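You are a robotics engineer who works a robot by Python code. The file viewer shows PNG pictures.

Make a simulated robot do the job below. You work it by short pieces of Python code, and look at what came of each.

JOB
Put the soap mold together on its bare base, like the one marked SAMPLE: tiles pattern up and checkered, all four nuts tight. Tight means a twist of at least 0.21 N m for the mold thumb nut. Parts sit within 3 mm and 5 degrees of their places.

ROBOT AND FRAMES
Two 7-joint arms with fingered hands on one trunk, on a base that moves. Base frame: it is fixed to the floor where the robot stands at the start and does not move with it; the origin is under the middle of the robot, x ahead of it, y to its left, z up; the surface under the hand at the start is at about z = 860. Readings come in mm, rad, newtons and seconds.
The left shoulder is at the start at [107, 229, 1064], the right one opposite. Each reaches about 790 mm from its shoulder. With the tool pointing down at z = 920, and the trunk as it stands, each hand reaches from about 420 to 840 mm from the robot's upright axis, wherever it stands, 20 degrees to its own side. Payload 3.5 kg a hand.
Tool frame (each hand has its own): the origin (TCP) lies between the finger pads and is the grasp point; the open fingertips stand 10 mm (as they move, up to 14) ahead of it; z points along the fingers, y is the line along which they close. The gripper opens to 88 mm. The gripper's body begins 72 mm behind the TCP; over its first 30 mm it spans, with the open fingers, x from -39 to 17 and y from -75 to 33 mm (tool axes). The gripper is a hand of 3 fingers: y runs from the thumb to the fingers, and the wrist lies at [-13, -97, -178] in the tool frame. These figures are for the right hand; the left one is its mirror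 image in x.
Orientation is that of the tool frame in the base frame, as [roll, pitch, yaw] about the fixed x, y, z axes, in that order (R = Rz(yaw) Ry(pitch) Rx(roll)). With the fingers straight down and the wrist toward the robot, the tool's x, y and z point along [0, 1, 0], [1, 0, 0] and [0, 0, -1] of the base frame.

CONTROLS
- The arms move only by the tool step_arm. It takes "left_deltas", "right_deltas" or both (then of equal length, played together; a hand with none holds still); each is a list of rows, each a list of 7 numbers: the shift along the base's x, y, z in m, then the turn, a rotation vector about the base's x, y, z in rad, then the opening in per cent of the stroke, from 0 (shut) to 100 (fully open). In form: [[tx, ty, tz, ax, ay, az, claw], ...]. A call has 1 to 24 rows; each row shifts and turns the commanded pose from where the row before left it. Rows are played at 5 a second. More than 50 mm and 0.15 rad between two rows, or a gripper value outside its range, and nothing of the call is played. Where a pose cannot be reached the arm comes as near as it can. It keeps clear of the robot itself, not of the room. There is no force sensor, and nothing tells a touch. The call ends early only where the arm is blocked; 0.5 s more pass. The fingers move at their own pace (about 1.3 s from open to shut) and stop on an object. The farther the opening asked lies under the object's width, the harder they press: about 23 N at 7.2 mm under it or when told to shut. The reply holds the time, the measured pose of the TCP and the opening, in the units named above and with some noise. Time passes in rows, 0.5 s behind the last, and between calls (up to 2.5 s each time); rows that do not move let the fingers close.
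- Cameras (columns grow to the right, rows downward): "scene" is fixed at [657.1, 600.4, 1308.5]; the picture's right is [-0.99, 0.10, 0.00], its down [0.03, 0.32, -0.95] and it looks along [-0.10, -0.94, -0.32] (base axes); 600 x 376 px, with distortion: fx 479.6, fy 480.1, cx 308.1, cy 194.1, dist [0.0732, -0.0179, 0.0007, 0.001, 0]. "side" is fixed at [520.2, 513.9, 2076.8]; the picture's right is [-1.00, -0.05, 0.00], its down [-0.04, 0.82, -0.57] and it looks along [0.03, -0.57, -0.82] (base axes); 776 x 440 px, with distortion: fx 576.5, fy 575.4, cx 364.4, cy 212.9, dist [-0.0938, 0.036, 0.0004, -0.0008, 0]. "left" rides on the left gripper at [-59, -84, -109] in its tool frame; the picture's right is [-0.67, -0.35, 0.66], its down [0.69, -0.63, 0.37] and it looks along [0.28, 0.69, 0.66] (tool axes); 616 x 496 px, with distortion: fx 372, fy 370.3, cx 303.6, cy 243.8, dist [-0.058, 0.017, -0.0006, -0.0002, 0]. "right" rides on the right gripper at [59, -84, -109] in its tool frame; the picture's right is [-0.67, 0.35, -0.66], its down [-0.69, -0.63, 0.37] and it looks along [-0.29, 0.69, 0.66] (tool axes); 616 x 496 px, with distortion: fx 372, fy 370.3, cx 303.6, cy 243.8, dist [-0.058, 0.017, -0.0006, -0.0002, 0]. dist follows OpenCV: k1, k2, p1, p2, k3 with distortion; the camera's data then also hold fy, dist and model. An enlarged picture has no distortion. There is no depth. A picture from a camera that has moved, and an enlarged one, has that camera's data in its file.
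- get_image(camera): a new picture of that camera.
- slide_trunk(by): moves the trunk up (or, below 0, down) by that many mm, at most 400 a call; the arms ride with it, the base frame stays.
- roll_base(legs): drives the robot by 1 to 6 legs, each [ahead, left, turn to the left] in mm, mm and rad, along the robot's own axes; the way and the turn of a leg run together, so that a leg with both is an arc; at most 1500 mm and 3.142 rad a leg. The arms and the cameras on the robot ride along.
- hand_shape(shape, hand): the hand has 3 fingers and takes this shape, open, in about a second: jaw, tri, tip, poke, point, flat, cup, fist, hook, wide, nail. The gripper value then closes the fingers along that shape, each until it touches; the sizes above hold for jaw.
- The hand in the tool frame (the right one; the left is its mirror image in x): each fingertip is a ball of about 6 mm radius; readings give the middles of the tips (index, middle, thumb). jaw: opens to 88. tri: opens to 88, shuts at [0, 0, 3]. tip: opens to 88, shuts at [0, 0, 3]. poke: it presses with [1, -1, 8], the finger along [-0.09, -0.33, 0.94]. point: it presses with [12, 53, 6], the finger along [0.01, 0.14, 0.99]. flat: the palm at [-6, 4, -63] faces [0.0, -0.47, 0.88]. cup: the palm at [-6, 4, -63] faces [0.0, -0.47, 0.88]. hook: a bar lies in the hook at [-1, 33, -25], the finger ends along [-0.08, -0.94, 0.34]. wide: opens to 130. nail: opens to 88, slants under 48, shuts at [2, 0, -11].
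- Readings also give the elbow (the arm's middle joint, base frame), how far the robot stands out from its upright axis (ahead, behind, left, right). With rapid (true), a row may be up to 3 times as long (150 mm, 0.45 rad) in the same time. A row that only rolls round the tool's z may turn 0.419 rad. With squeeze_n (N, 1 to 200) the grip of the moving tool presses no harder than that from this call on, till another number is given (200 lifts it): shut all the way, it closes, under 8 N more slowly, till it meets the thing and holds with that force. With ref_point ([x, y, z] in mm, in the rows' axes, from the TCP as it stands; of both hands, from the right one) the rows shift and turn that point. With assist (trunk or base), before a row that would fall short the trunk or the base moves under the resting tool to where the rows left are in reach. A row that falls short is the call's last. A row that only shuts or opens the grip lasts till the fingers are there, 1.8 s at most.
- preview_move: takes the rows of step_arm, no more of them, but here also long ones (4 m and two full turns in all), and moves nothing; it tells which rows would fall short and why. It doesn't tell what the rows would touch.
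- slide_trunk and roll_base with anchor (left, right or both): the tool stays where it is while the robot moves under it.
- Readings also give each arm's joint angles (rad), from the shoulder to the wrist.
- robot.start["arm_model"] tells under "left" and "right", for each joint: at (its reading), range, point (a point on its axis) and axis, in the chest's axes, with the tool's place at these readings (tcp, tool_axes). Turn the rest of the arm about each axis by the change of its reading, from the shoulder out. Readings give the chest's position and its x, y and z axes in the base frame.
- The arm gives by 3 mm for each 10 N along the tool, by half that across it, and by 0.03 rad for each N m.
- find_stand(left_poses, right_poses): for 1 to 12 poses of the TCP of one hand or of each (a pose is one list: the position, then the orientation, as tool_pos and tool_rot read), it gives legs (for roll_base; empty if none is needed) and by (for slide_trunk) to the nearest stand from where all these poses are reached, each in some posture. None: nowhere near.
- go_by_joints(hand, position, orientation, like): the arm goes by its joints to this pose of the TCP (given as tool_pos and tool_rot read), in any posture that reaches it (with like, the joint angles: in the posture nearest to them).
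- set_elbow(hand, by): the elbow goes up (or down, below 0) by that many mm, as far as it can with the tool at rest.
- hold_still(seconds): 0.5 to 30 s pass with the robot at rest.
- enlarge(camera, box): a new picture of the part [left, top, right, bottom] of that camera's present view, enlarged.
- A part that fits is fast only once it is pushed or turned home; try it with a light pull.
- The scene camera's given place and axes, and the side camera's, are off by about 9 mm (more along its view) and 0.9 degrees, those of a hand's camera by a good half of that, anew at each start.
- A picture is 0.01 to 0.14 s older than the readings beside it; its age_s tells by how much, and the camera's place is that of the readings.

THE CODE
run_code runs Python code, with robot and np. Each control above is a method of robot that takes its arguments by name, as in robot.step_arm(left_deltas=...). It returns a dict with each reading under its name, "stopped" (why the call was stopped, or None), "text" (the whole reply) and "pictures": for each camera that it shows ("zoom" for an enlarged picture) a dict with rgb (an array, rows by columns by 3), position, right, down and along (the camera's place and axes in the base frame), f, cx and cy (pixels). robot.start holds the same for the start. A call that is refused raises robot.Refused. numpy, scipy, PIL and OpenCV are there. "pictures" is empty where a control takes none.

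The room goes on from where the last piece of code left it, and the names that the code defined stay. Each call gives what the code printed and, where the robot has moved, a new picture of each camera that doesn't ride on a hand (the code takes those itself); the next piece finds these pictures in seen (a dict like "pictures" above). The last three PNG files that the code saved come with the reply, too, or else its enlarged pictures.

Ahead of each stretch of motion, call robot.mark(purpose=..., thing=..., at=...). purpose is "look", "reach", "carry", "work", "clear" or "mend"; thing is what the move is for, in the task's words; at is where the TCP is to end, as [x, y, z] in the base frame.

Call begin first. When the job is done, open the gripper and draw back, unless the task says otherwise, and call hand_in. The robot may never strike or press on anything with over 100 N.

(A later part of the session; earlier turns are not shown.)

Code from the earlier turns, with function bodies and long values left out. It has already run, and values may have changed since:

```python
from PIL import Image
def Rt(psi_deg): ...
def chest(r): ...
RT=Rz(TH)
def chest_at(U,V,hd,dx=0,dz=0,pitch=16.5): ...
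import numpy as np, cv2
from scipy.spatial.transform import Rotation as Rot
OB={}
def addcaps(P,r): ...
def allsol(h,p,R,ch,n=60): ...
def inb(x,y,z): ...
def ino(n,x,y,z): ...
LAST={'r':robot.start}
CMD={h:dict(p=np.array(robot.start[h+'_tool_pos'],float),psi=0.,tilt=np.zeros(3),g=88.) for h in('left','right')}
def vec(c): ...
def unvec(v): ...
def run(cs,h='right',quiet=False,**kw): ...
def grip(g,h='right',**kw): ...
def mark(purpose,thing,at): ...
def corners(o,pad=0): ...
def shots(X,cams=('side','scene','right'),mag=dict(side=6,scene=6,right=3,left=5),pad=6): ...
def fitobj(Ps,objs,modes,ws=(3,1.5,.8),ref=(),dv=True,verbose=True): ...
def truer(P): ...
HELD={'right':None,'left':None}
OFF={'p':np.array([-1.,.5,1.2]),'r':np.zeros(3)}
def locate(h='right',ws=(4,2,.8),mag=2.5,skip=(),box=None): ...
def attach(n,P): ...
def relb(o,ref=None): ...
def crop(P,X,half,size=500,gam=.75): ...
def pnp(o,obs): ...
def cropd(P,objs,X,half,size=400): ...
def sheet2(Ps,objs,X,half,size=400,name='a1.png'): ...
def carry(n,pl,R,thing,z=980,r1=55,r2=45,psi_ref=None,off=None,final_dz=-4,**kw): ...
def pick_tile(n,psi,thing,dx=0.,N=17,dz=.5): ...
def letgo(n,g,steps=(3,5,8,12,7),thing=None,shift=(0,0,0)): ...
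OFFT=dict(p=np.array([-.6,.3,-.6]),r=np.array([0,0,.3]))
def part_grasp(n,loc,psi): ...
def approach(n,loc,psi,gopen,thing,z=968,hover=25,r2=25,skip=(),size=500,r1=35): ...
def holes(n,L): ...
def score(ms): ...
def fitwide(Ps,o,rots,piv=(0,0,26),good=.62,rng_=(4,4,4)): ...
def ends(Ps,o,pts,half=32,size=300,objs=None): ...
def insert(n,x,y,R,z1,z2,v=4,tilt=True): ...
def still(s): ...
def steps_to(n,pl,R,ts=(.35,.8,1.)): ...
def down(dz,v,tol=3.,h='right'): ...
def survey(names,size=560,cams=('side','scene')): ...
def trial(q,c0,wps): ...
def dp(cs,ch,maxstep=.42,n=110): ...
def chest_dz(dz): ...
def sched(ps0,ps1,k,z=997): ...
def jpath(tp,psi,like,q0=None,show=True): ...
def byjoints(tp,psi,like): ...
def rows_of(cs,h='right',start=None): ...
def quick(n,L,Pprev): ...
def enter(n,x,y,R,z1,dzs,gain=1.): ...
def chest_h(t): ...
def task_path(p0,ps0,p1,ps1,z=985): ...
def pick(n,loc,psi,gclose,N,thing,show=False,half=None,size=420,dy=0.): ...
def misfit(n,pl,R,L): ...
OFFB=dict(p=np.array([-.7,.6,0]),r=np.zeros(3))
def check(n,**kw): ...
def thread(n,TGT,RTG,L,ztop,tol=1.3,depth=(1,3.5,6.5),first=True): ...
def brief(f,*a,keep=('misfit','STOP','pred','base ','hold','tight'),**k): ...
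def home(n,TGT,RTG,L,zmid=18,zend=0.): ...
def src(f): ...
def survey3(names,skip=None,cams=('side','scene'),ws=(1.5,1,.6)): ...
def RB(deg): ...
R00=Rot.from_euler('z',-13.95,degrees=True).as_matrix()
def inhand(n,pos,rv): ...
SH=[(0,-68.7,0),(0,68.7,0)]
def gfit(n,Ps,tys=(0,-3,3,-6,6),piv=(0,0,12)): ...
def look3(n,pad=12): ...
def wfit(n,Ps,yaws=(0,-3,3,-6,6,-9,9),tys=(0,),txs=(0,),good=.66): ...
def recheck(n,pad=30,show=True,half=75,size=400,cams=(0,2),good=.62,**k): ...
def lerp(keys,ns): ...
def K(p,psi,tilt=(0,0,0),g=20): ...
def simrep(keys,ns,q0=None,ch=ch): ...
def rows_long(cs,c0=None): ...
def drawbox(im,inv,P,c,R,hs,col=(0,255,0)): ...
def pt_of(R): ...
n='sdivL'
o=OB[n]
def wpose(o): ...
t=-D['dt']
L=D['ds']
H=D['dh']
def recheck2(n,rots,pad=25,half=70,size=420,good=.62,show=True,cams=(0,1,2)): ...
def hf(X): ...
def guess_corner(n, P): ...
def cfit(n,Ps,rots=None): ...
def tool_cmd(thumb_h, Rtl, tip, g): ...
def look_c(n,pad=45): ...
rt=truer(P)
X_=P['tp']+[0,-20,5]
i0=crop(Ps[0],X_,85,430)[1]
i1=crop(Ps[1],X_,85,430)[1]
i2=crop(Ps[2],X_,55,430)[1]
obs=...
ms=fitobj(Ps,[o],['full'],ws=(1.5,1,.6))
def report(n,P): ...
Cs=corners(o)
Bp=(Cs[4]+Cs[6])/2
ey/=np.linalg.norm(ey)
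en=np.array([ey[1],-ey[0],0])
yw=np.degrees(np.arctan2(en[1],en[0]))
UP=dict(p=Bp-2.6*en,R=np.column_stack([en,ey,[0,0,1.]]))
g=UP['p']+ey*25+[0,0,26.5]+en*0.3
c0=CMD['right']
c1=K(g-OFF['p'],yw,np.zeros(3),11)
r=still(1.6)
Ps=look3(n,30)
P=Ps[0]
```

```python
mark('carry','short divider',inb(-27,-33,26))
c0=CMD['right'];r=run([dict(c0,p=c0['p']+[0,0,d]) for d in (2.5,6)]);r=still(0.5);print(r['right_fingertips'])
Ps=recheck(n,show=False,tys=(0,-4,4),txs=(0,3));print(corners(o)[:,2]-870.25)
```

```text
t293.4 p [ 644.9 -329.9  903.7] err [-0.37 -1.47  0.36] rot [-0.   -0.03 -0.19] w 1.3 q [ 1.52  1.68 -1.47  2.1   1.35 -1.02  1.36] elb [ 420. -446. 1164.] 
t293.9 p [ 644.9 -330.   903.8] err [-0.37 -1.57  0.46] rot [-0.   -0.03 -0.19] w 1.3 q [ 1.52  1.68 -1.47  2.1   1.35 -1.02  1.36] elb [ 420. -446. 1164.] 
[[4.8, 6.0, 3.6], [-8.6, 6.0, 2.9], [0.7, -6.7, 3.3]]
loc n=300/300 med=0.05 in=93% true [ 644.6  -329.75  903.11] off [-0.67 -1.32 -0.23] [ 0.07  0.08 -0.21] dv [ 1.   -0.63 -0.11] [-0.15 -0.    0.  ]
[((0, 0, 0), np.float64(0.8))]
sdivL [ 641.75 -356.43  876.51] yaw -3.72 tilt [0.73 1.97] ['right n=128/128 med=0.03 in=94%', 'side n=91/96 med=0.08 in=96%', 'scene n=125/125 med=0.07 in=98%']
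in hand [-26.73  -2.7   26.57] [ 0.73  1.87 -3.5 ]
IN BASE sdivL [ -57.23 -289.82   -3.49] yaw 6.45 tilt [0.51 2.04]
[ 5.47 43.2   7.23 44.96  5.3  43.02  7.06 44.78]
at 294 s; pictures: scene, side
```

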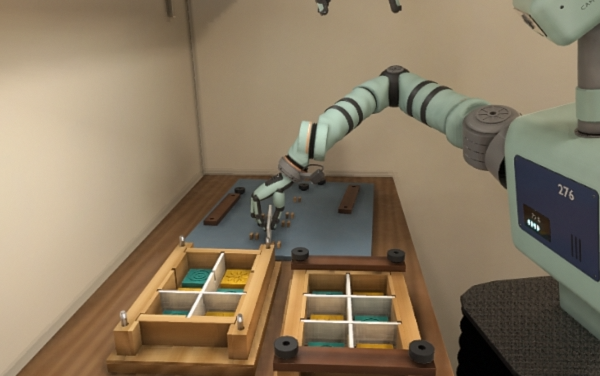

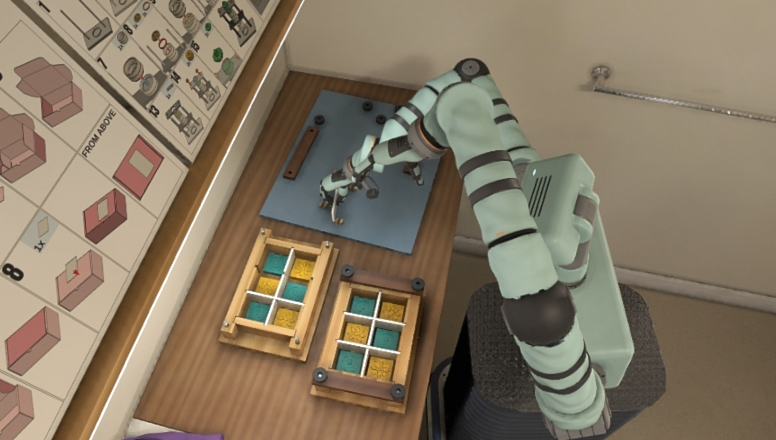

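```python
OFFB['p']=np.array([-0.7,-0.3,0.]);RTG=RB(90-0.5);TGT=(-0.3,-32.85)
inhand(n,[-26.5,-2.8,26.9],[2.0,1.5,-3.7])
r=carry(n,(*TGT,49),RTG,'short divider',z=979,r1=35,r2=18,final_dz=-49)
Ps=recheck(n,tys=(0,-4,4),txs=(0,3,-2),cams=(0,1,2),half=85);print(misfit(n,(*TGT,0),RTG,SH))
```

```text
pred end [ 1.6   0.99 -1.18  1.37  2.39 -1.29 -0.43] elb [ 545. -293. 1118.] minz 1117 minV -447 margin 0.41 j4 err 0.0
15 every row is in reach
t297.3 p [ 716.8 -110.3  953.7] err [-0.1 -2.5 -1.3] rot [0.28 0.18 0.1 ] w 0.9 q [ 1.62  1.01 -1.21  1.39  2.41 -1.27 -0.44] elb [ 542. -297. 1122.] 
loc n=993/1156 med=0.09 in=92% true [ 715.78 -109.03  954.55] off [-1.12 -1.23 -0.45] [ 0.33 -0.06 -0.02] dv [-2.13 -0.9  -0.08] [-0.08  0.08 -0.07]
[((0, 0, 0), np.float64(0.39)), ((0, 0, -3), np.float64(0.15)), ((0, 0, 3), np.float64(0.44)), ((0, 0, -6), np.float64(0.14)), ((0, 0, 6), np.float64(0.37)), ((0, 0, -9), np.float64(0.11)), ((0, 0, 9), np.float64(0.31)), ((0, -4, 0), np.float64(0.42)), ((0, -4, -3), np.float64(0.17)), ((0, -4, 3), np.float64(0.33)), ((0, -4, -6), np.float64(0.13)), ((0, -4, 6), np.float64(0.22)), ((0, -4, -9), np.float64(0.11)), ((0, -4, 9), np.float64(0.27)), ((0, 4, 0), np.float64(0.38)), ((0, 4, -3), np.float64(0.16)), ((0, 4, 3), np.float64(0.45)), ((0, 4, -6), np.float64(0.16)), ((0, 4, 6), np.float64(0.33)), ((0, 4, -9), np.float64(0.11)), ((0, 4, 9), np.float64(0.32)), ((3, 0, 0), np.float64(0.77))]
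sdivL [ 741.94 -113.56  927.14] yaw 81.52 tilt [2.67 0.93] ['right n=127/128 med=0.07 in=100%', 'side n=135/135 med=0.09 in=99%', 'scene n=151/162 med=0.07 in=97%']
in hand [-25.51  -2.17  28.29] [ 4.72  2.69 -1.53]
IN BASE sdivL [ -1.52 -33.08  47.14] yaw 91.70 tilt [-1.01  2.64]
[[-1.32  2.35 43.94]
 [-1.12 -2.8  50.35]]
at 297 s; pictures: scene, side, a1.png
```

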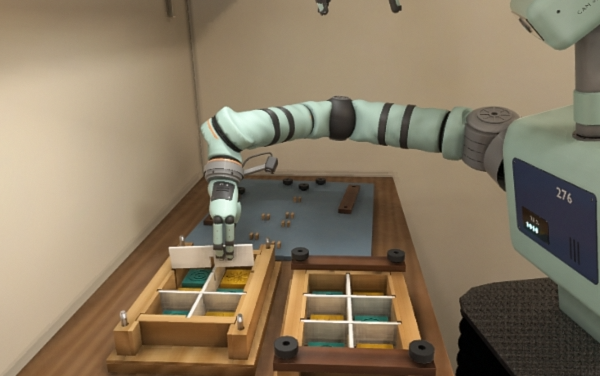

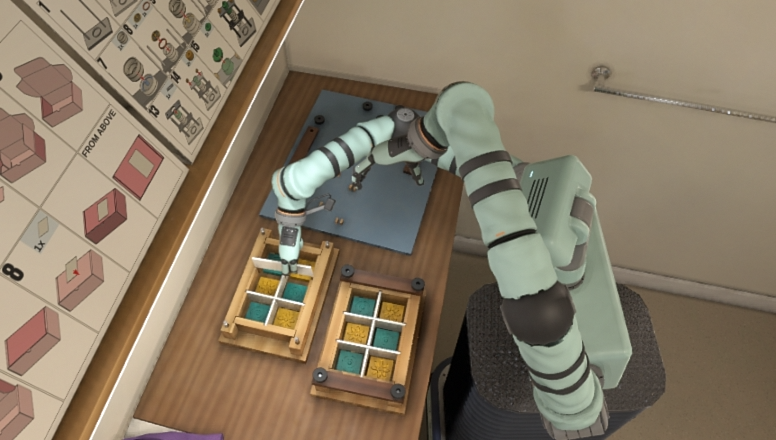

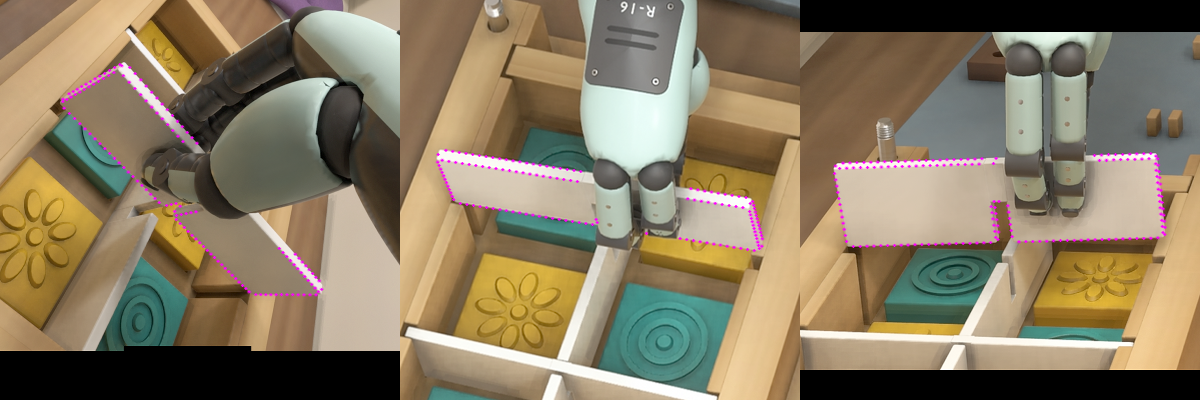

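```python
def thread2(n,TGT,RTG,L,ztop,tol=(1.0,.75),N=4,depth=(1,3,5.5)):
    for k in range(N):
        steps_to(n,(*TGT,ztop+(2.6 if k==0 else 1.7)),RTG,ts=(.3,.7,.93,1.) if k==0 else (.7,1.))
        Ps=recheck(n,show=False,yaws=(0,-2,2),txs=(0,2,-2));e=misfit(n,(*TGT,0),RTG,L);print('misfit',e.ravel(),'%.2f'%OB[n]['score'])
        if OB[n]['score']<.55: return False,Ps
        if np.abs(e[:,1]).max()<tol[1] and np.abs(e[:,0]).max()<tol[0] and abs(e[0,2]-e[1,2])<2: break
    else: return False,Ps
    enter(n,*TGT,RTG,ztop+1.1,depth,gain=.7)
    Ps=recheck(n,cams=(0,1,2),half=85,yaws=(0,-2,2),txs=(0,2,-2,-4));e=misfit(n,(*TGT,0),RTG,L);print('misfit',e.ravel(),'%.2f'%OB[n]['score'])
    return e[:,2].max()<ztop-1.5,Ps
ok,Ps=brief(thread2,n,TGT,RTG,SH,40,keep=('misfit','in hand','STOP'));print(ok)
```

```text
in hand [-26.07  -3.37  27.73] [ 2.86  4.38 -2.4 ]
misfit [ 0.67 -2.99 45.15  0.78 -0.34 41.13] 0.78
in hand [-26.04  -3.46  27.69] [ 2.9   4.46 -2.44]
misfit [-0.67  0.29 42.24 -0.67  0.02 41.71] 0.78
in hand [-25.64  -2.91  27.33] [ 3.49  0.51 -5.25]
misfit [-0.6  -2.59 38.85 -0.39  3.65 40.49] 0.42
  last: ['t300.5 p [ 717.2 -109.   944.8] err [-0.38 -2.    2.48] rot [ 0.18 -0.23  0.06] w 0.0 q [ 1.57  1.02 -1.18  1.42  2.37 -1.18 -0.47] elb [ 542. -306. 1111.] '] ['in hand [-25.64  -2.91  27.33] [ 3.49  0.51 -5.25]']
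False
at 300 s; pictures: scene, side, a1.png
```

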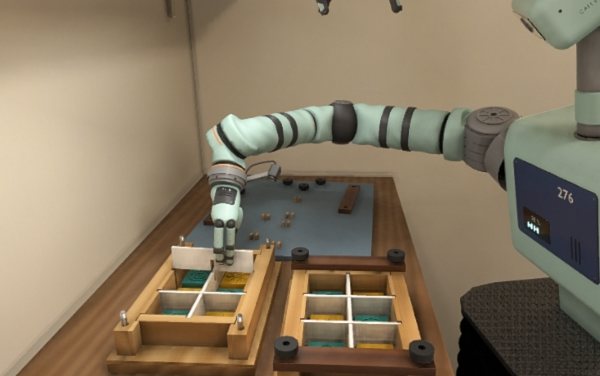

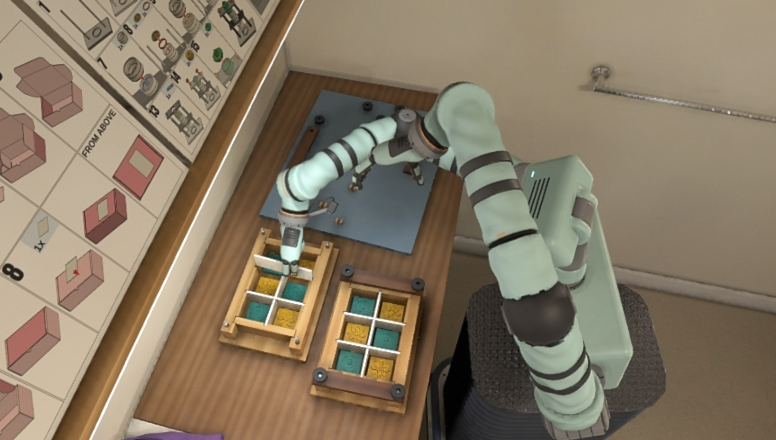

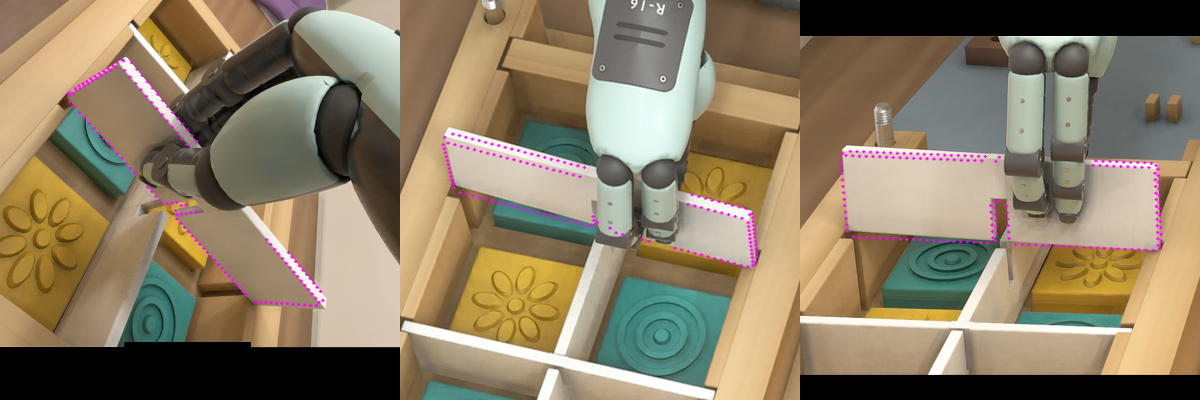

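```python
mark('mend','short divider',inb(-27,-33,68))
c0=CMD['right'];r=run([dict(c0,p=c0['p']+[0,0,d]) for d in (4,7.5)]);print(r['right_fingertips'])
Ps=recheck(n,cams=(0,1,2),half=85,yaws=(0,-2,2,4),txs=(0,-2,2,-4),tys=(0,3,-3),good=.68);e=misfit(n,(*TGT,0),RTG,SH);print(e)
```

```text
t301.4 p [ 717.  -109.3  949.8] err [-0.58 -2.3  -0.02] rot [-0.03 -0.14  0.11] w 0.0 q [ 1.58  1.03 -1.18  1.43  2.38 -1.19 -0.46] elb [ 542. -307. 1111.] 
[[4.9, 6.2, 4.0], [-8.4, 6.7, 3.6], [0.6, -7.1, 2.8]]
loc n=904/914 med=0.08 in=87% true [ 716.39 -108.59  949.92] off [-1.19 -1.59  0.1 ] [ 0.04 -0.2   0.06] dv [-0.95 -0.49  0.27] [-0.03  0.16 -0.03]
[((0, 0, 0), np.float64(0.78))]
sdivL [ 742.74 -113.67  922.65] yaw 76.78 tilt [ 1.68 -2.69] ['right n=139/140 med=0.06 in=100%', 'side n=136/138 med=0.06 in=99%', 'scene n=162/162 med=0.09 in=98%']
in hand [-25.28  -3.52  28.5 ] [ 4.5   1.95 -5.16]
IN BASE sdivL [ -0.71 -33.04  42.65] yaw 86.96 tilt [2.78 1.54]
[[-0.53 -3.14 40.64]
 [-0.3   2.76 44.66]]
at 301 s; pictures: scene, side, a1.png
```

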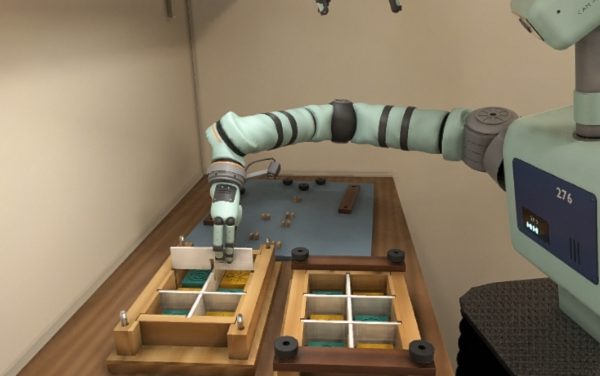

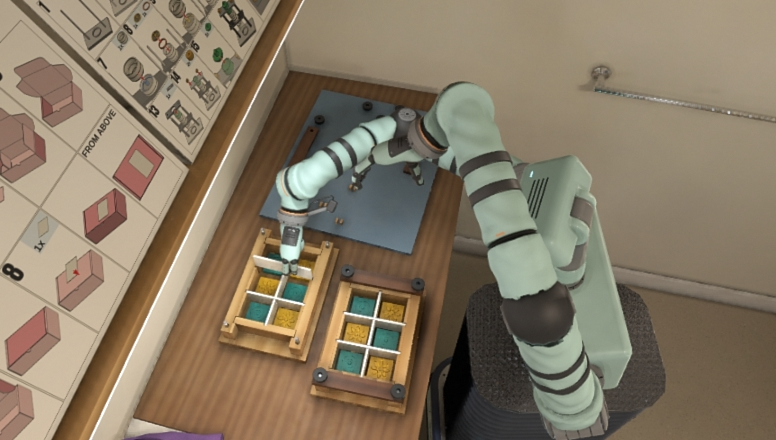

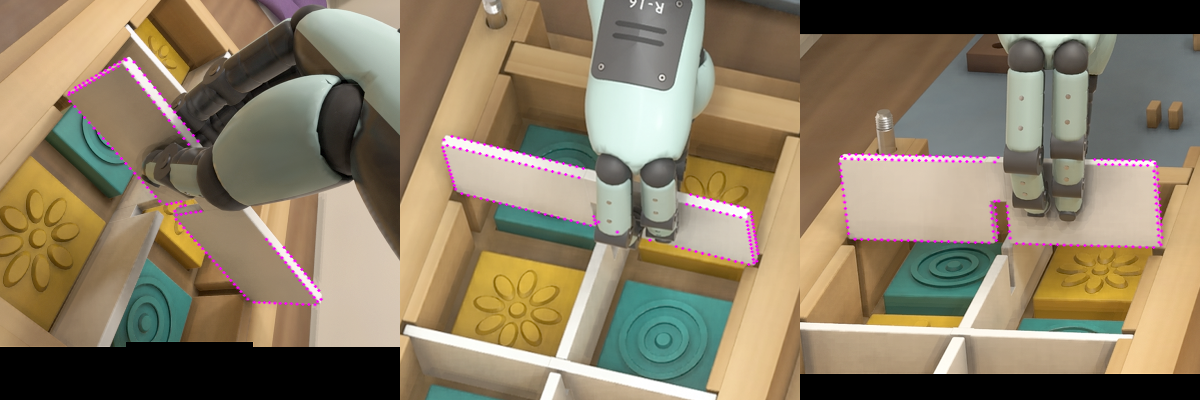

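```python
Rp=RTG@Rot.from_euler('x',1.6,degrees=True).as_matrix()
def look_e(show=False):
    Ps=brief(recheck,n,show=show,cams=(0,1,2),half=85,yaws=(0,-2,2,4),txs=(0,-2,2,-4),tys=(0,3,-3),good=.68,keep=('in hand',));e=misfit(n,(*TGT,0),RTG,SH);print('ends far/near',e.ravel(),'%.2f'%OB[n]['score']);return e
mark('carry','short divider',inb(-27,-33,28))
for k in range(3):
    steps_to(n,(*TGT,43.7),Rp,ts=(.4,.85,1.) if k==0 else (.7,1.));e=look_e()
    if abs(e[0,1])<.65 and abs(e[0,0])<.9: break
else: raise SystemExit
enter(n,*TGT,Rp,43.0,(1.5,3.3),gain=.7);e=look_e(True)
```

```text
step [0.44 0.21 1.03] 2.54 [-2.5   0.61  0.07]
t302.1 p [ 718.4 -107.5  952.1] err [ 0.38 -0.71  1.25] rot [ 0.14 -0.09 -0.05] w 0.0 q [ 1.61  1.   -1.19  1.38  2.4  -1.27 -0.47] elb [ 543. -296. 1116.] 
in hand [-25.2   -3.48  28.61] [ 4.77  2.01 -5.03]
  last: [] ['in hand [-25.2   -3.48  28.61] [ 4.77  2.01 -5.03]']
ends far/near [ 0.2   0.34 41.88  0.27  0.63 46.34] 0.81
corr [-0.31 -0.28 -1.24] 0.14 [-0.18 -0.23  0.  ]
t303.1 p [ 717.1 -108.9  946.6] err [-0.61 -1.82  0.29] rot [ 0.1   0.1  -0.24] w 0.0 q [ 1.6   1.   -1.2   1.39  2.4  -1.26 -0.47] elb [ 545. -296. 1115.] 
in hand [-25.18  -3.45  28.7 ] [ 4.93  2.03 -4.94]
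  last: [] ['in hand [-25.18  -3.45  28.7 ] [ 4.93  2.03 -4.94]']
ends far/near [-0.43 -0.47 36.68 -0.35 -0.35 41.35] 0.75
at 303 s; pictures: scene, side, a1.png
```

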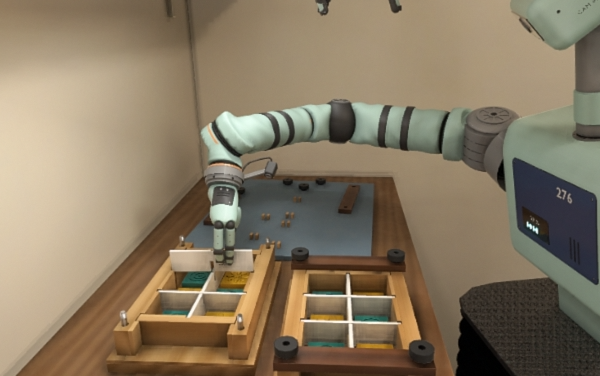

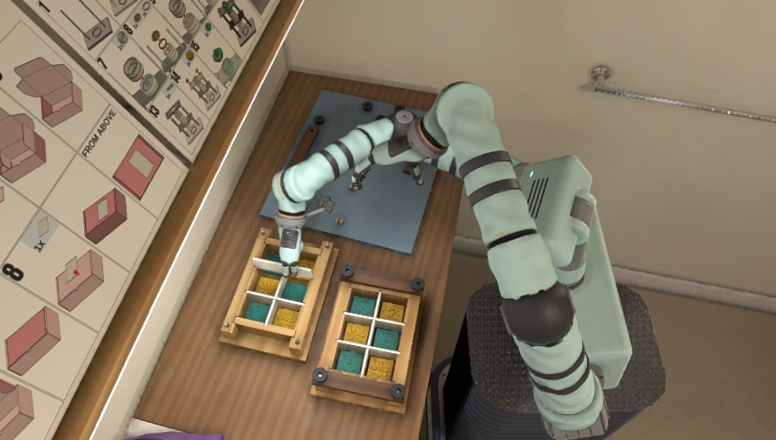

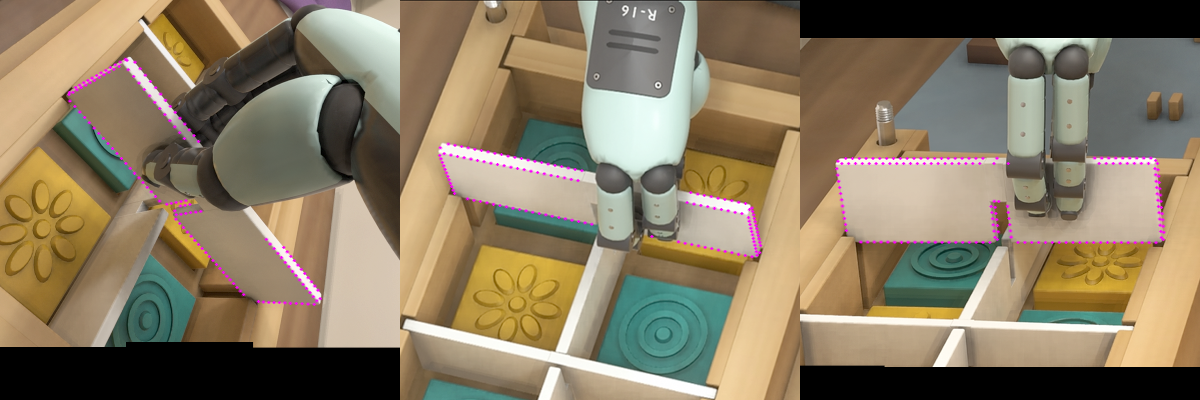

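```python
Rp=RTG@Rot.from_euler('x',1.0,degrees=True).as_matrix()
enter(n,0.0,TGT[1],Rp,39.0,(2,4.5),gain=.9);e=look_e()
assert e[:,2].max()<38
TGT=(-0.35,-32.6)
steps_to(n,(*TGT,21.0),RTG,ts=(.15,.45,.8,1.));e=look_e(True)
Ps=look3(n,20);fitobj(Ps,[OB['ldiv']],['full'],ws=(1.2,.6),verbose=False);print(relb(OB['ldiv']))
```

```text
corr [ 0.24  0.15 -0.46] 0.07 [ 0.2  -1.   -0.02]
t304.0 p [ 717.2 -108.   941.1] err [-0.75 -1.08 -0.25] rot [ 0.39  0.19 -0.19] w 0.0 q [ 1.58  1.   -1.19  1.4   2.37 -1.23 -0.48] elb [ 545. -299. 1108.] 
in hand [-25.65  -3.53  28.43] [ 4.4   2.28 -4.91]
  last: [] ['in hand [-25.65  -3.53  28.43] [ 4.4   2.28 -4.91]']
ends far/near [ 0.96  0.6  33.49  0.97  0.52 34.96] 0.79
step [ -1.33  -0.05 -13.52] -0.01 [-0.13 -0.6  -0.01]
t305.4 p [ 715.5 -108.8  927.4] err [-1.13 -1.83 -0.43] rot [-0.13 -0.06 -0.31] w 0.0 q [ 1.58  1.01 -1.23  1.43  2.34 -1.18 -0.5 ] elb [ 545. -302. 1108.] 
in hand [-25.44  -3.4   28.54] [ 4.77  2.2  -4.48]
  last: [] ['in hand [-25.44  -3.4   28.54] [ 4.77  2.2  -4.48]']
ends far/near [-0.64  0.08 21.15 -0.65 -0.95 21.58] 0.75
loc n=760/765 med=0.08 in=90% true [ 715.19 -108.3   927.84] off [-1.44 -1.33  0.01] [-0.09 -0.03 -0.32] dv [-0.98 -0.25 -0.08] [-0.15  0.11  0.04]
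(array([-0.32,  0.58,  0.07]), np.float64(0.05067015551742135), array([-0.01, -0.18]))
at 305 s; pictures: scene, side, a1.png
```

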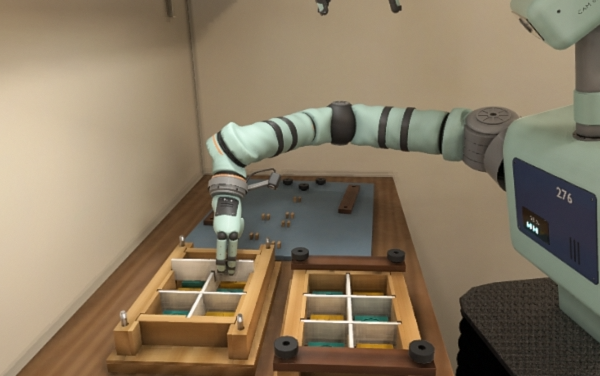

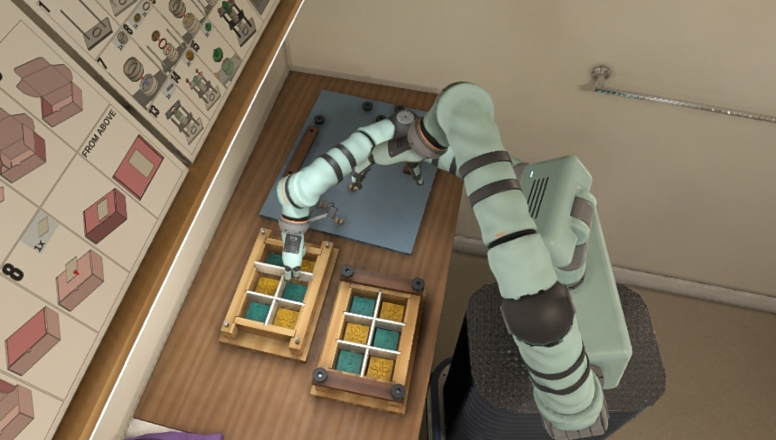

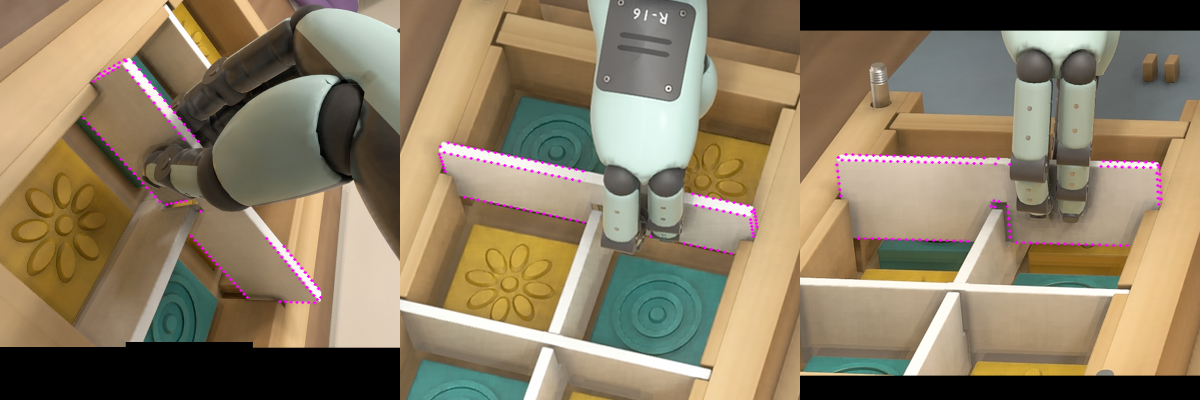

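```python
TGT=(-0.32,-32.45)
enter(n,*TGT,RTG,20.6,(1,3.2,6),gain=.9);e=look_e()
assert e[:,2].max()<16.8 and abs(e[0,2]-e[1,2])<3
TGT=(-0.3,-32.8)
steps_to(n,(*TGT,0.),RTG,ts=(.2,.5,.8,.95,1.));e=look_e(True)
```

```text
corr [ 0.63  0.51 -0.85] -0.42 [ 0.17 -0.23 -0.01]
t306.5 p [ 716.8 -107.7  920.6] err [-0.46 -1.23 -0.38] rot [0.3  0.26 0.11] w 0.0 q [ 1.56  1.   -1.22  1.43  2.33 -1.16 -0.52] elb [ 542. -302. 1104.] 
in hand [-25.52  -3.74  28.53] [ 4.65  2.63 -4.91]
  last: [] ['in hand [-25.52  -3.74  28.53] [ 4.65  2.63 -4.91]']
ends far/near [ 0.15  0.05 13.94  0.15  0.17 14.34] 0.82
step [ -0.3   -0.49 -14.22] 0.06 [ 0.09 -0.18 -0.01]
t307.6 p [ 715.8 -107.6  907.1] err [-1.16 -0.65  0.34] rot [ 0.17 -0.07  0.12] w 0.0 q [ 1.53  1.   -1.22  1.44  2.3  -1.13 -0.54] elb [ 543. -300. 1096.] 
in hand [-25.46  -3.89  28.4 ] [ 4.89  2.74 -4.97]
  last: [] ['in hand [-25.46  -3.89  28.4 ] [ 4.89  2.74 -4.97]']
ends far/near [-0.55  0.33  0.48 -0.55  0.45  0.48] 0.88
at 308 s; pictures: scene, side, a1.png
```

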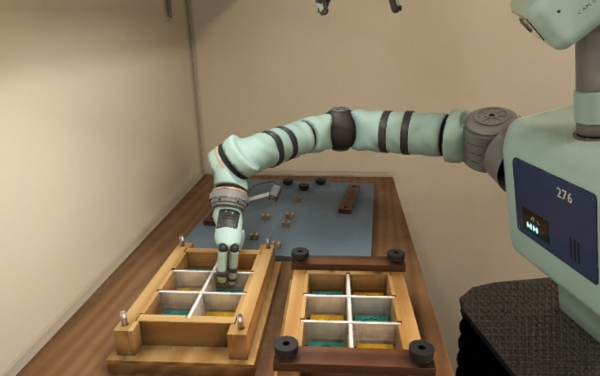

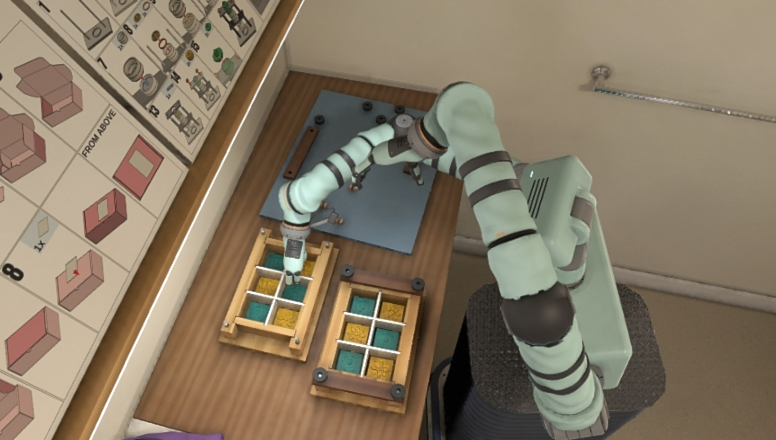

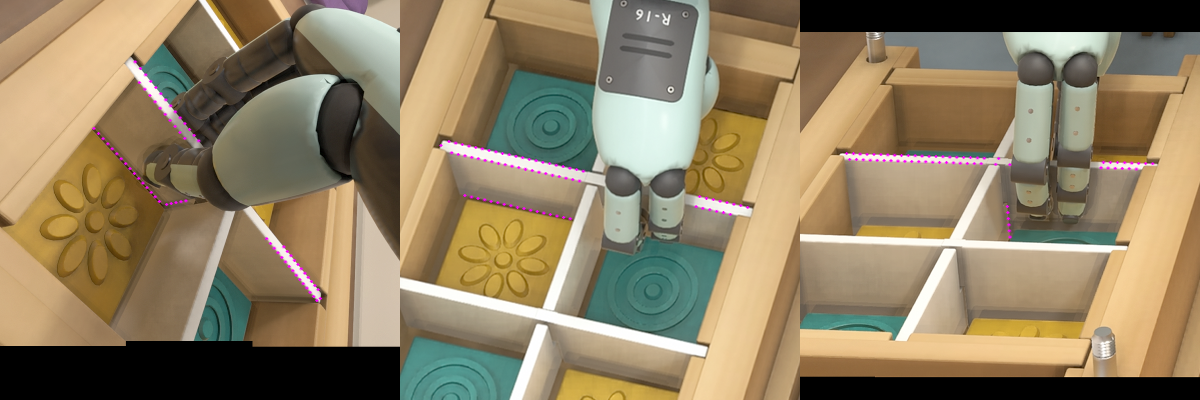

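```python
letgo(n,17,steps=(3,5,8,12,14),thing='short divider')
Ps=survey3(['sdivL','sdivR','ldiv','endR','endL','wallF','wallN','y1','y2','y3','g1','g2','g3'],skip=['sdivL'])
Image.fromarray(np.hstack([cropd(P,[OB['endL'],OB['sdivL']],inb(0,-90,25),90,600) for P in Ps[1:]])).save('a1.png')
```

```text
t310.6 p [ 715.9 -107.6  949. ] err [-1.06 -0.65  0.24] rot [ 0.17 -0.07  0.12] w 18.6 q [ 1.6   1.02 -1.2   1.43  2.36 -1.21 -0.48] elb [ 546. -303. 1116.] 
loc n=936/945 med=0.07 in=87% true [ 716.11 -108.08  948.82] off [-0.85 -1.13  0.06] [ 0.19 -0.11  0.06] dv [-0.12 -0.04  0.44] [-0.05  0.11 -0.08]
sdivL  [ -1.   -32.55   0.49]   89.62 [-0.12 -0.01] 0.83
sdivR  [-0.74 32.23  0.39]   89.39 [-0.83  0.09] 0.86
ldiv   [-0.39  0.57  0.1 ]    0.03 [-0.05 -0.15] 0.89
endR   [ -0.27 104.51   0.18]   89.98 [-0.12  0.01] 0.74
endL   [  -0.01 -106.38    0.17]  -90.59 [-1.82  0.04] 0.73
wallF  [80.01 -0.56  0.26]    0.15 [-0.04 -0.26] 0.70
wallN  [-79.85   0.7    0.15] -179.82 [-0.01 -0.06] 0.82
y1     [32.66  0.17 -4.43]    0.34 [0.44 0.13] 0.86
y2     [-33.27 -66.56  -4.52]   90.02 [ 0.18 -0.14] 0.92
y3     [-33.6   66.04  -4.64]    0.08 [0.18 0.09] 0.82
g1     [32.92 66.56 -4.61]  -90.39 [0.58 0.19] 0.72
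g2     [-33.32  -0.39  -4.59]    0.29 [0.41 0.12] 0.77
g3     [ 33.37 -65.94  -4.48]    0.19 [0.37 0.3 ] 0.75
at 311 s; pictures: scene, side, a1.png
```

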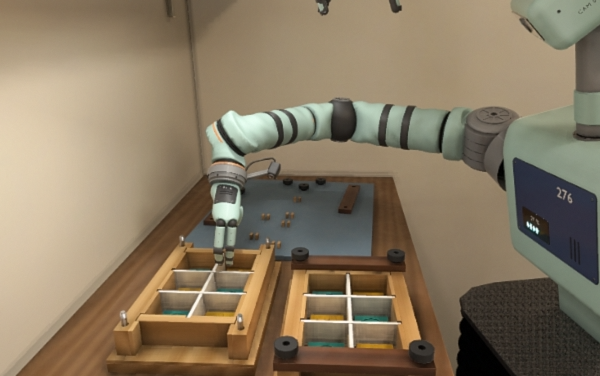

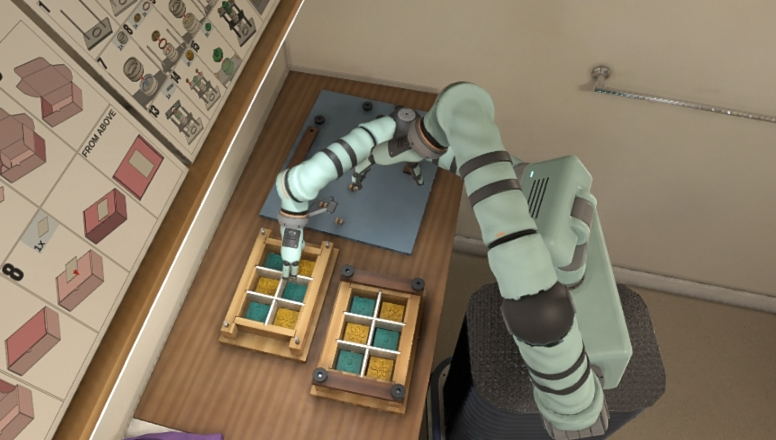

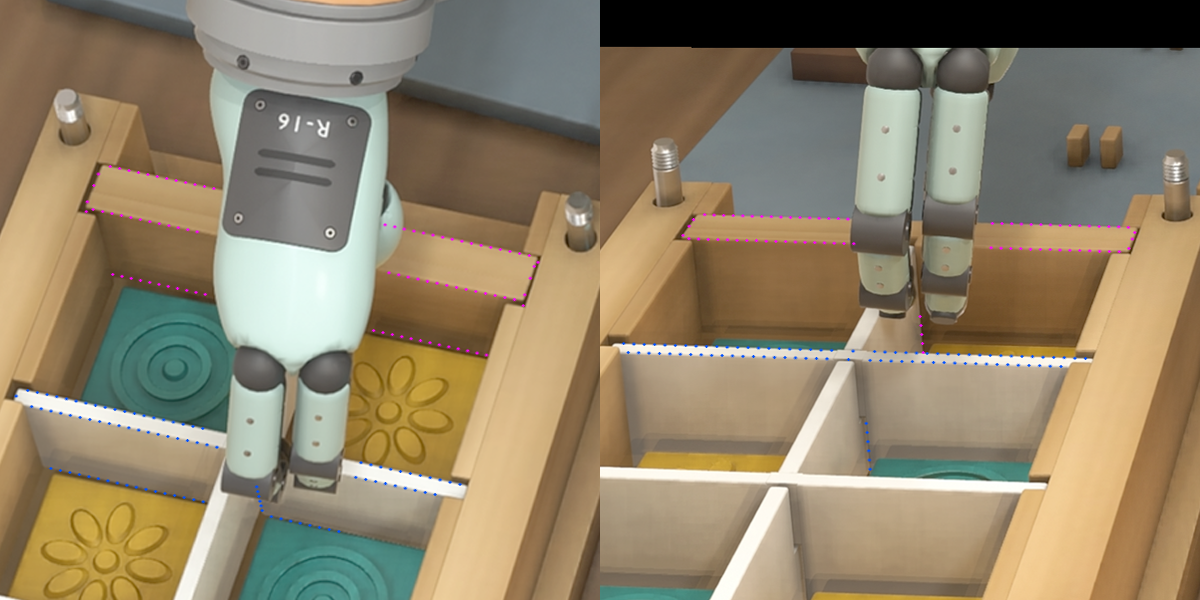

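```python
r=LAST['r'];print({k:v for k,v in r.items() if k not in('text','pictures')})
ch=chest(r);print(ch[0],chest_at(115,10,12.7,0,50)[0]);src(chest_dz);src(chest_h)
```

```text
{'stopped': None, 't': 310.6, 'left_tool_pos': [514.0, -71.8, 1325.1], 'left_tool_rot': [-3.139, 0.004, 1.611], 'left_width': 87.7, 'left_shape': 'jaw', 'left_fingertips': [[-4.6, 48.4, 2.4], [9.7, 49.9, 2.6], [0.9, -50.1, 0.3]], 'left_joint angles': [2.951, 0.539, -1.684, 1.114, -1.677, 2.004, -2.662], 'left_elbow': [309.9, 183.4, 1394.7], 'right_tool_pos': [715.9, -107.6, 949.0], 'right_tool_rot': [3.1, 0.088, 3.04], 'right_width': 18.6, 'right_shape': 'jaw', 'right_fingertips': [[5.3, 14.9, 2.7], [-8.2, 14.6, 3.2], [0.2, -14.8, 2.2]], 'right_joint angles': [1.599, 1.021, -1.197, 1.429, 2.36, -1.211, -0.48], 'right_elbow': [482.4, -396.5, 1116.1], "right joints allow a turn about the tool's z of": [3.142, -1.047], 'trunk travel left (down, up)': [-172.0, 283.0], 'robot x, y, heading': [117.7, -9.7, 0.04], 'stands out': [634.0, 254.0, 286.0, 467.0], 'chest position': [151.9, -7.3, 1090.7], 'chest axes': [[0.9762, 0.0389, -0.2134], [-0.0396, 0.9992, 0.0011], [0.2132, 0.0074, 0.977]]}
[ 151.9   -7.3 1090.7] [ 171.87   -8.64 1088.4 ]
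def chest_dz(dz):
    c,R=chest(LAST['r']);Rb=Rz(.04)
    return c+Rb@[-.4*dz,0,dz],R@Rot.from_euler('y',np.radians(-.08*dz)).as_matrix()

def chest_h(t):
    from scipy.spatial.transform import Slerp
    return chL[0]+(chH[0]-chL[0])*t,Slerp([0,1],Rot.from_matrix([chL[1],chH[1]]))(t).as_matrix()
at 311 s; pictures: none, as the robot has not moved
```

```python
import time
def chest_s(U,V,hd,dz): return chest_at(U,V,hd,-.42*dz,dz+2,16.5-.084*dz)
POSTS={'FL':inb(79.57,122.15,64),'NL':inb(-79.57,122.15,64),'FR':inb(79.57,-122.15,64),'NR':inb(-79.57,-122.15,64)}
def bestB(p,psi,ch,n=25):
    Q,E,mg=allsol('right',p,Rt(psi),ch,n)
    if len(Q)==0: return -1
    s=(Q[:,5]<0)&(Q[:,2]<-.2)&(E[:,2]>1010)&((E@RT)[:,1]>-570)
    return mg[s].max() if s.any() else -1
def rng_psi(p,ch,m=.12):
    ps=np.arange(-135,226,15);ok=np.array([bestB(p,x,ch)>m for x in ps]);best=(0,0,0);i=0
    while i<len(ps):
        if ok[i]:
            j=i
            while j+1<len(ps) and ok[j+1]: j+=1
            if ps[j]-ps[i]>=best[0]: best=(int(ps[j]-ps[i]),int(ps[i]),int(ps[j]))
            i=j
        i+=1
    return best[1:]
t0=time.time()
for st in [(115,10,12.7,50),(115,10,12.7,0),(115,10,12.7,-60),(115,60,12.7,0),(115,110,12.7,0),(115,110,0,0),(115,110,0,-60),(115,170,0,0),(115,60,0,0),(115,110,0,50)]:
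    c=chest_s(*st)
    print(st,{k:rng_psi(p,c) for k,p in POSTS.items()},'barN %.2f barF %.2f'%(min(bestB(ino('barN',0,0,z),-18.3,c) for z in(11,90)),bestB(ino('barF',0,0,11),-15,c)),[rng_psi(ino(k,0,0,12),c) for k in('n1','n2','n3','n4')])
print(time.time()-t0)
```

```text
(115, 10, 12.7, 50) {'FL': (0, 30), 'NL': (-60, 120), 'FR': (-90, 75), 'NR': (-105, 120)} barN -1.00 barF 1.20 [(-90, 0), (-135, 30), (-120, 30), (-135, 60)]
(115, 10, 12.7, 0) {'FL': (-15, 45), 'NL': (-75, 135), 'FR': (-90, 90), 'NR': (-90, 105)} barN -1.00 barF 1.15 [(-105, 15), (-135, 30), (-120, 45), (-135, 60)]
(115, 10, 12.7, -60) {'FL': (-30, 60), 'NL': (-45, 150), 'FR': (-90, 90), 'NR': (-60, 90)} barN -1.00 barF 0.87 [(-120, 15), (-135, 30), (-135, 75), (0, 60)]
(115, 60, 12.7, 0) {'FL': (-30, 60), 'NL': (-75, 165), 'FR': (-90, 90), 'NR': (-105, 90)} barN -1.00 barF 1.11 [(-90, 0), (-135, 0), (-135, 45), (-135, 30)]
(115, 110, 12.7, 0) {'FL': (-60, 75), 'NL': (-75, 225), 'FR': (-105, 90), 'NR': (-105, 90)} barN -1.00 barF 1.00 [(-75, -30), (-120, -15), (-135, 15), (-135, 0)]
(115, 110, 0, 0) {'FL': (-15, 30), 'NL': (-75, 135), 'FR': (-75, 60), 'NR': (-105, 90)} barN 0.21 barF 0.77 [(0, 0), (-105, -15), (-135, 15), (-135, 0)]
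(115, 110, 0, -60) {'FL': (-30, 45), 'NL': (-60, 135), 'FR': (-90, 60), 'NR': (-75, 75)} barN 0.11 barF 0.94 [(-75, -30), (-105, -15), (-135, 30), (-135, 15)]
(115, 170, 0, 0) {'FL': (-45, 45), 'NL': (-90, 150), 'FR': (-90, 45), 'NR': (-105, 90)} barN 0.27 barF -1.00 [(0, 0), (0, 0), (-120, -15), (-120, -30)]
(115, 60, 0, 0) {'FL': (0, 0), 'NL': (-60, 120), 'FR': (-75, 60), 'NR': (-90, 195)} barN 0.19 barF 0.97 [(-75, -15), (-120, 0), (-135, 45), (-135, 30)]
(115, 110, 0, 50) {'FL': (0, 0), 'NL': (-90, 120), 'FR': (-75, 45), 'NR': (-120, 180)} barN 0.33 barF 0.46 [(0, 0), (-90, -30), (-135, 15), (-135, 0)]
40.0320188999176
at 311 s; pictures: none, as the robot has not moved
```

```python
a=robot.get_image(camera='left')['pictures']['left'];b=robot.get_image(camera='right')['pictures']['right']
Image.fromarray(np.hstack([a['rgb'],b['rgb']])).save('a1.png');print(a['position'],a['along'])
c=chest_s(115,110,12.7,0)
for st in[(115,110,12.7,0),(115,110,6,0),(115,90,12.7,100)]:
  c=chest_s(*st)
  for psi in(-18.3,161.7):
    for z in(11,90):
        Q,E,mg=allsol('right',ino('barN',0,0,z),Rt(psi),c,60)
        for f in(1,-1):
            s=(Q[:,5]*f>0)
            if s.any(): j=np.where(s)[0][mg[s].argmax()];print(st,psi,z,f,Q[j],(RT.T@E[j]).round(),'%.2f'%mg[j])
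```

```text
[ 432.8 -136.4 1434.6] [ 0.68  0.31 -0.66]
(115, 110, 12.7, 0) -18.3 11 1 [1.94 0.95 1.92 1.87 1.3  2.03 0.42] [ 552. -205. 1113.] 0.64
(115, 110, 12.7, 0) -18.3 11 -1 [ 1.94  0.95  1.92  1.87 -0.49 -2.03 -1.37] [ 552. -205. 1113.] 0.64
(115, 110, 12.7, 0) -18.3 90 1 [2.28 0.97 1.71 1.83 1.11 1.89 0.56] [ 525. -194. 1197.] 0.69
(115, 110, 12.7, 0) -18.3 90 -1 [-0.45  1.07  1.41  1.82  2.03 -1.98  0.63] [ 207. -393.  960.] 0.70
(115, 110, 12.7, 0) 161.7 11 1 [ 1.74  0.78  1.88  1.32  0.19  2.11 -2.13] [ 571. -174. 1055.] 0.69
(115, 110, 12.7, 0) 161.7 11 -1 [ 1.78  0.79  1.91  1.32 -1.57 -2.07  2.45] [ 571. -174. 1064.] 0.55
(115, 110, 12.7, 0) 161.7 90 1 [ 1.99  0.86  1.82  1.26 -0.07  2.15 -2.13] [ 560. -177. 1125.] 0.71
(115, 110, 12.7, 0) 161.7 90 -1 [ 1.88  0.84  1.73  1.26 -1.52 -2.27  2.5 ] [ 565. -178. 1099.] 0.50
(115, 110, 6, 0) -18.3 11 1 [2.03 0.77 1.95 1.9  1.35 1.91 0.51] [ 533. -200. 1128.] 0.61
(115, 110, 6, 0) -18.3 11 -1 [-0.47  1.12  1.06  1.88  1.81 -1.53  0.49] [ 158. -404.  964.] 0.64
(115, 110, 6, 0) -18.3 90 1 [2.3  0.79 1.79 1.86 1.16 1.83 0.63] [ 507. -188. 1200.] 0.66
(115, 110, 6, 0) -18.3 90 -1 [-0.41  1.22  1.23  1.82  1.99 -1.81  0.63] [ 183. -413.  986.] 0.69
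(115, 110, 6, 0) 161.7 11 1 [ 1.81  0.63  1.88  1.29  0.16  2.16 -2.09] [ 550. -179. 1059.] 0.69
(115, 110, 6, 0) 161.7 11 -1 [ 1.85  0.64  1.93  1.29 -1.57 -2.1   2.54] [ 549. -179. 1071.] 0.46
(115, 110, 6, 0) 161.7 90 1 [ 2.02  0.7   1.85  1.23 -0.1   2.23 -2.12] [ 540. -182. 1124.] 0.63
(115, 110, 6, 0) 161.7 90 -1 [ 1.97  0.69  1.79  1.23 -1.55 -2.29  2.61] [ 543. -182. 1110.] 0.40
(115, 90, 12.7, 100) -18.3 11 1 [1.22 0.52 1.99 1.89 1.73 2.31 0.58] [ 511. -184. 1033.] 0.55
(115, 90, 12.7, 100) -18.3 11 -1 [-0.49  0.89  0.83  1.86  1.51 -1.39  0.4 ] [ 149. -394. 1000.] 0.65
(115, 90, 12.7, 100) -18.3 90 1 [1.6  0.69 1.95 1.92 1.44 2.16 0.5 ] [ 532. -191. 1154.] 0.59
(115, 90, 12.7, 100) -18.3 90 -1 [-0.46  0.97  1.01  1.9   1.7  -1.66  0.55] [ 166. -407. 1020.] 0.61
(115, 90, 12.7, 100) 161.7 11 1 [ 1.22  1.71 -1.74  1.21 -1.77  2.06 -0.73] [ 375. -388. 1194.] 0.80
(115, 90, 12.7, 100) 161.7 11 -1 [ 1.51  0.66  2.14  1.2  -1.54 -1.95  2.62] [ 531. -192. 1123.] 0.38
(115, 90, 12.7, 100) 161.7 90 1 [ 1.57  0.65  1.91  1.26  0.21  2.19 -2.06] [ 534. -183. 1144.] 0.66
(115, 90, 12.7, 100) 161.7 90 -1 [ 1.62  0.67  1.97  1.26 -1.51 -2.11  2.62] [ 534. -184. 1159.] 0.39
at 311 s; pictures: a1.png
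```

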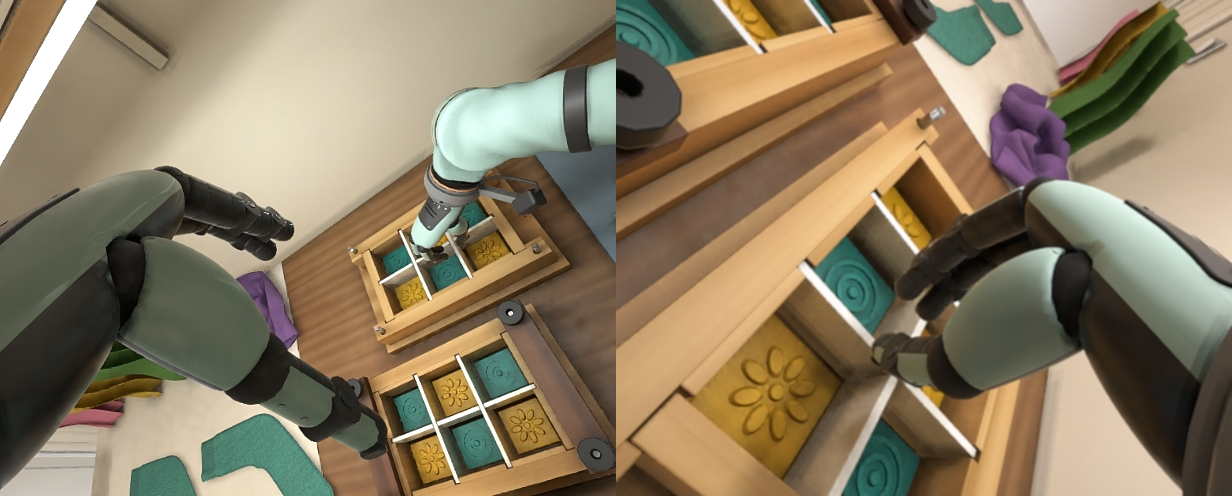

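```python
OFFT['p']=np.array([-0.4,0.2,0.]);n='barF'
P=approach(n,(0,0,11.0),-15,44,'clamp bar',z=966,hover=22,r1=14)
```

```text
pred end [ 1.51  1.52 -1.51  1.27  1.76 -0.87  0.74] elb [ 457. -418. 1142.] minz 1121 minV -422 margin 0.48 j5 err 0.0
17 every row is in reach
t315.0 p [ 754.4 -511.5  903.3] err [-0.48 -0.09  0.05] rot [ 0.36 -0.   -0.23] w 43.1 q [ 1.53  1.52 -1.53  1.28  1.76 -0.87  0.76] elb [ 455. -422. 1145.] 
loc n=90/90 med=0.07 in=90% true [ 754.46 -511.43  903.36] off [-0.42 -0.01  0.11] [ 0.29 -0.06 -0.23] dv [ 0.39  0.22 -0.11] [ 0.04  0.02 -0.01]
barF [ 753.56 -511.97  870.25] yaw -14.88 tilt [0. 0.] ['right n=179/179 med=0.08 in=100%', 'side n=169/181 med=0.17 in=97%', 'scene n=222/223 med=0.14 in=97%']
at 315 s; pictures: scene, side, a1.png
```

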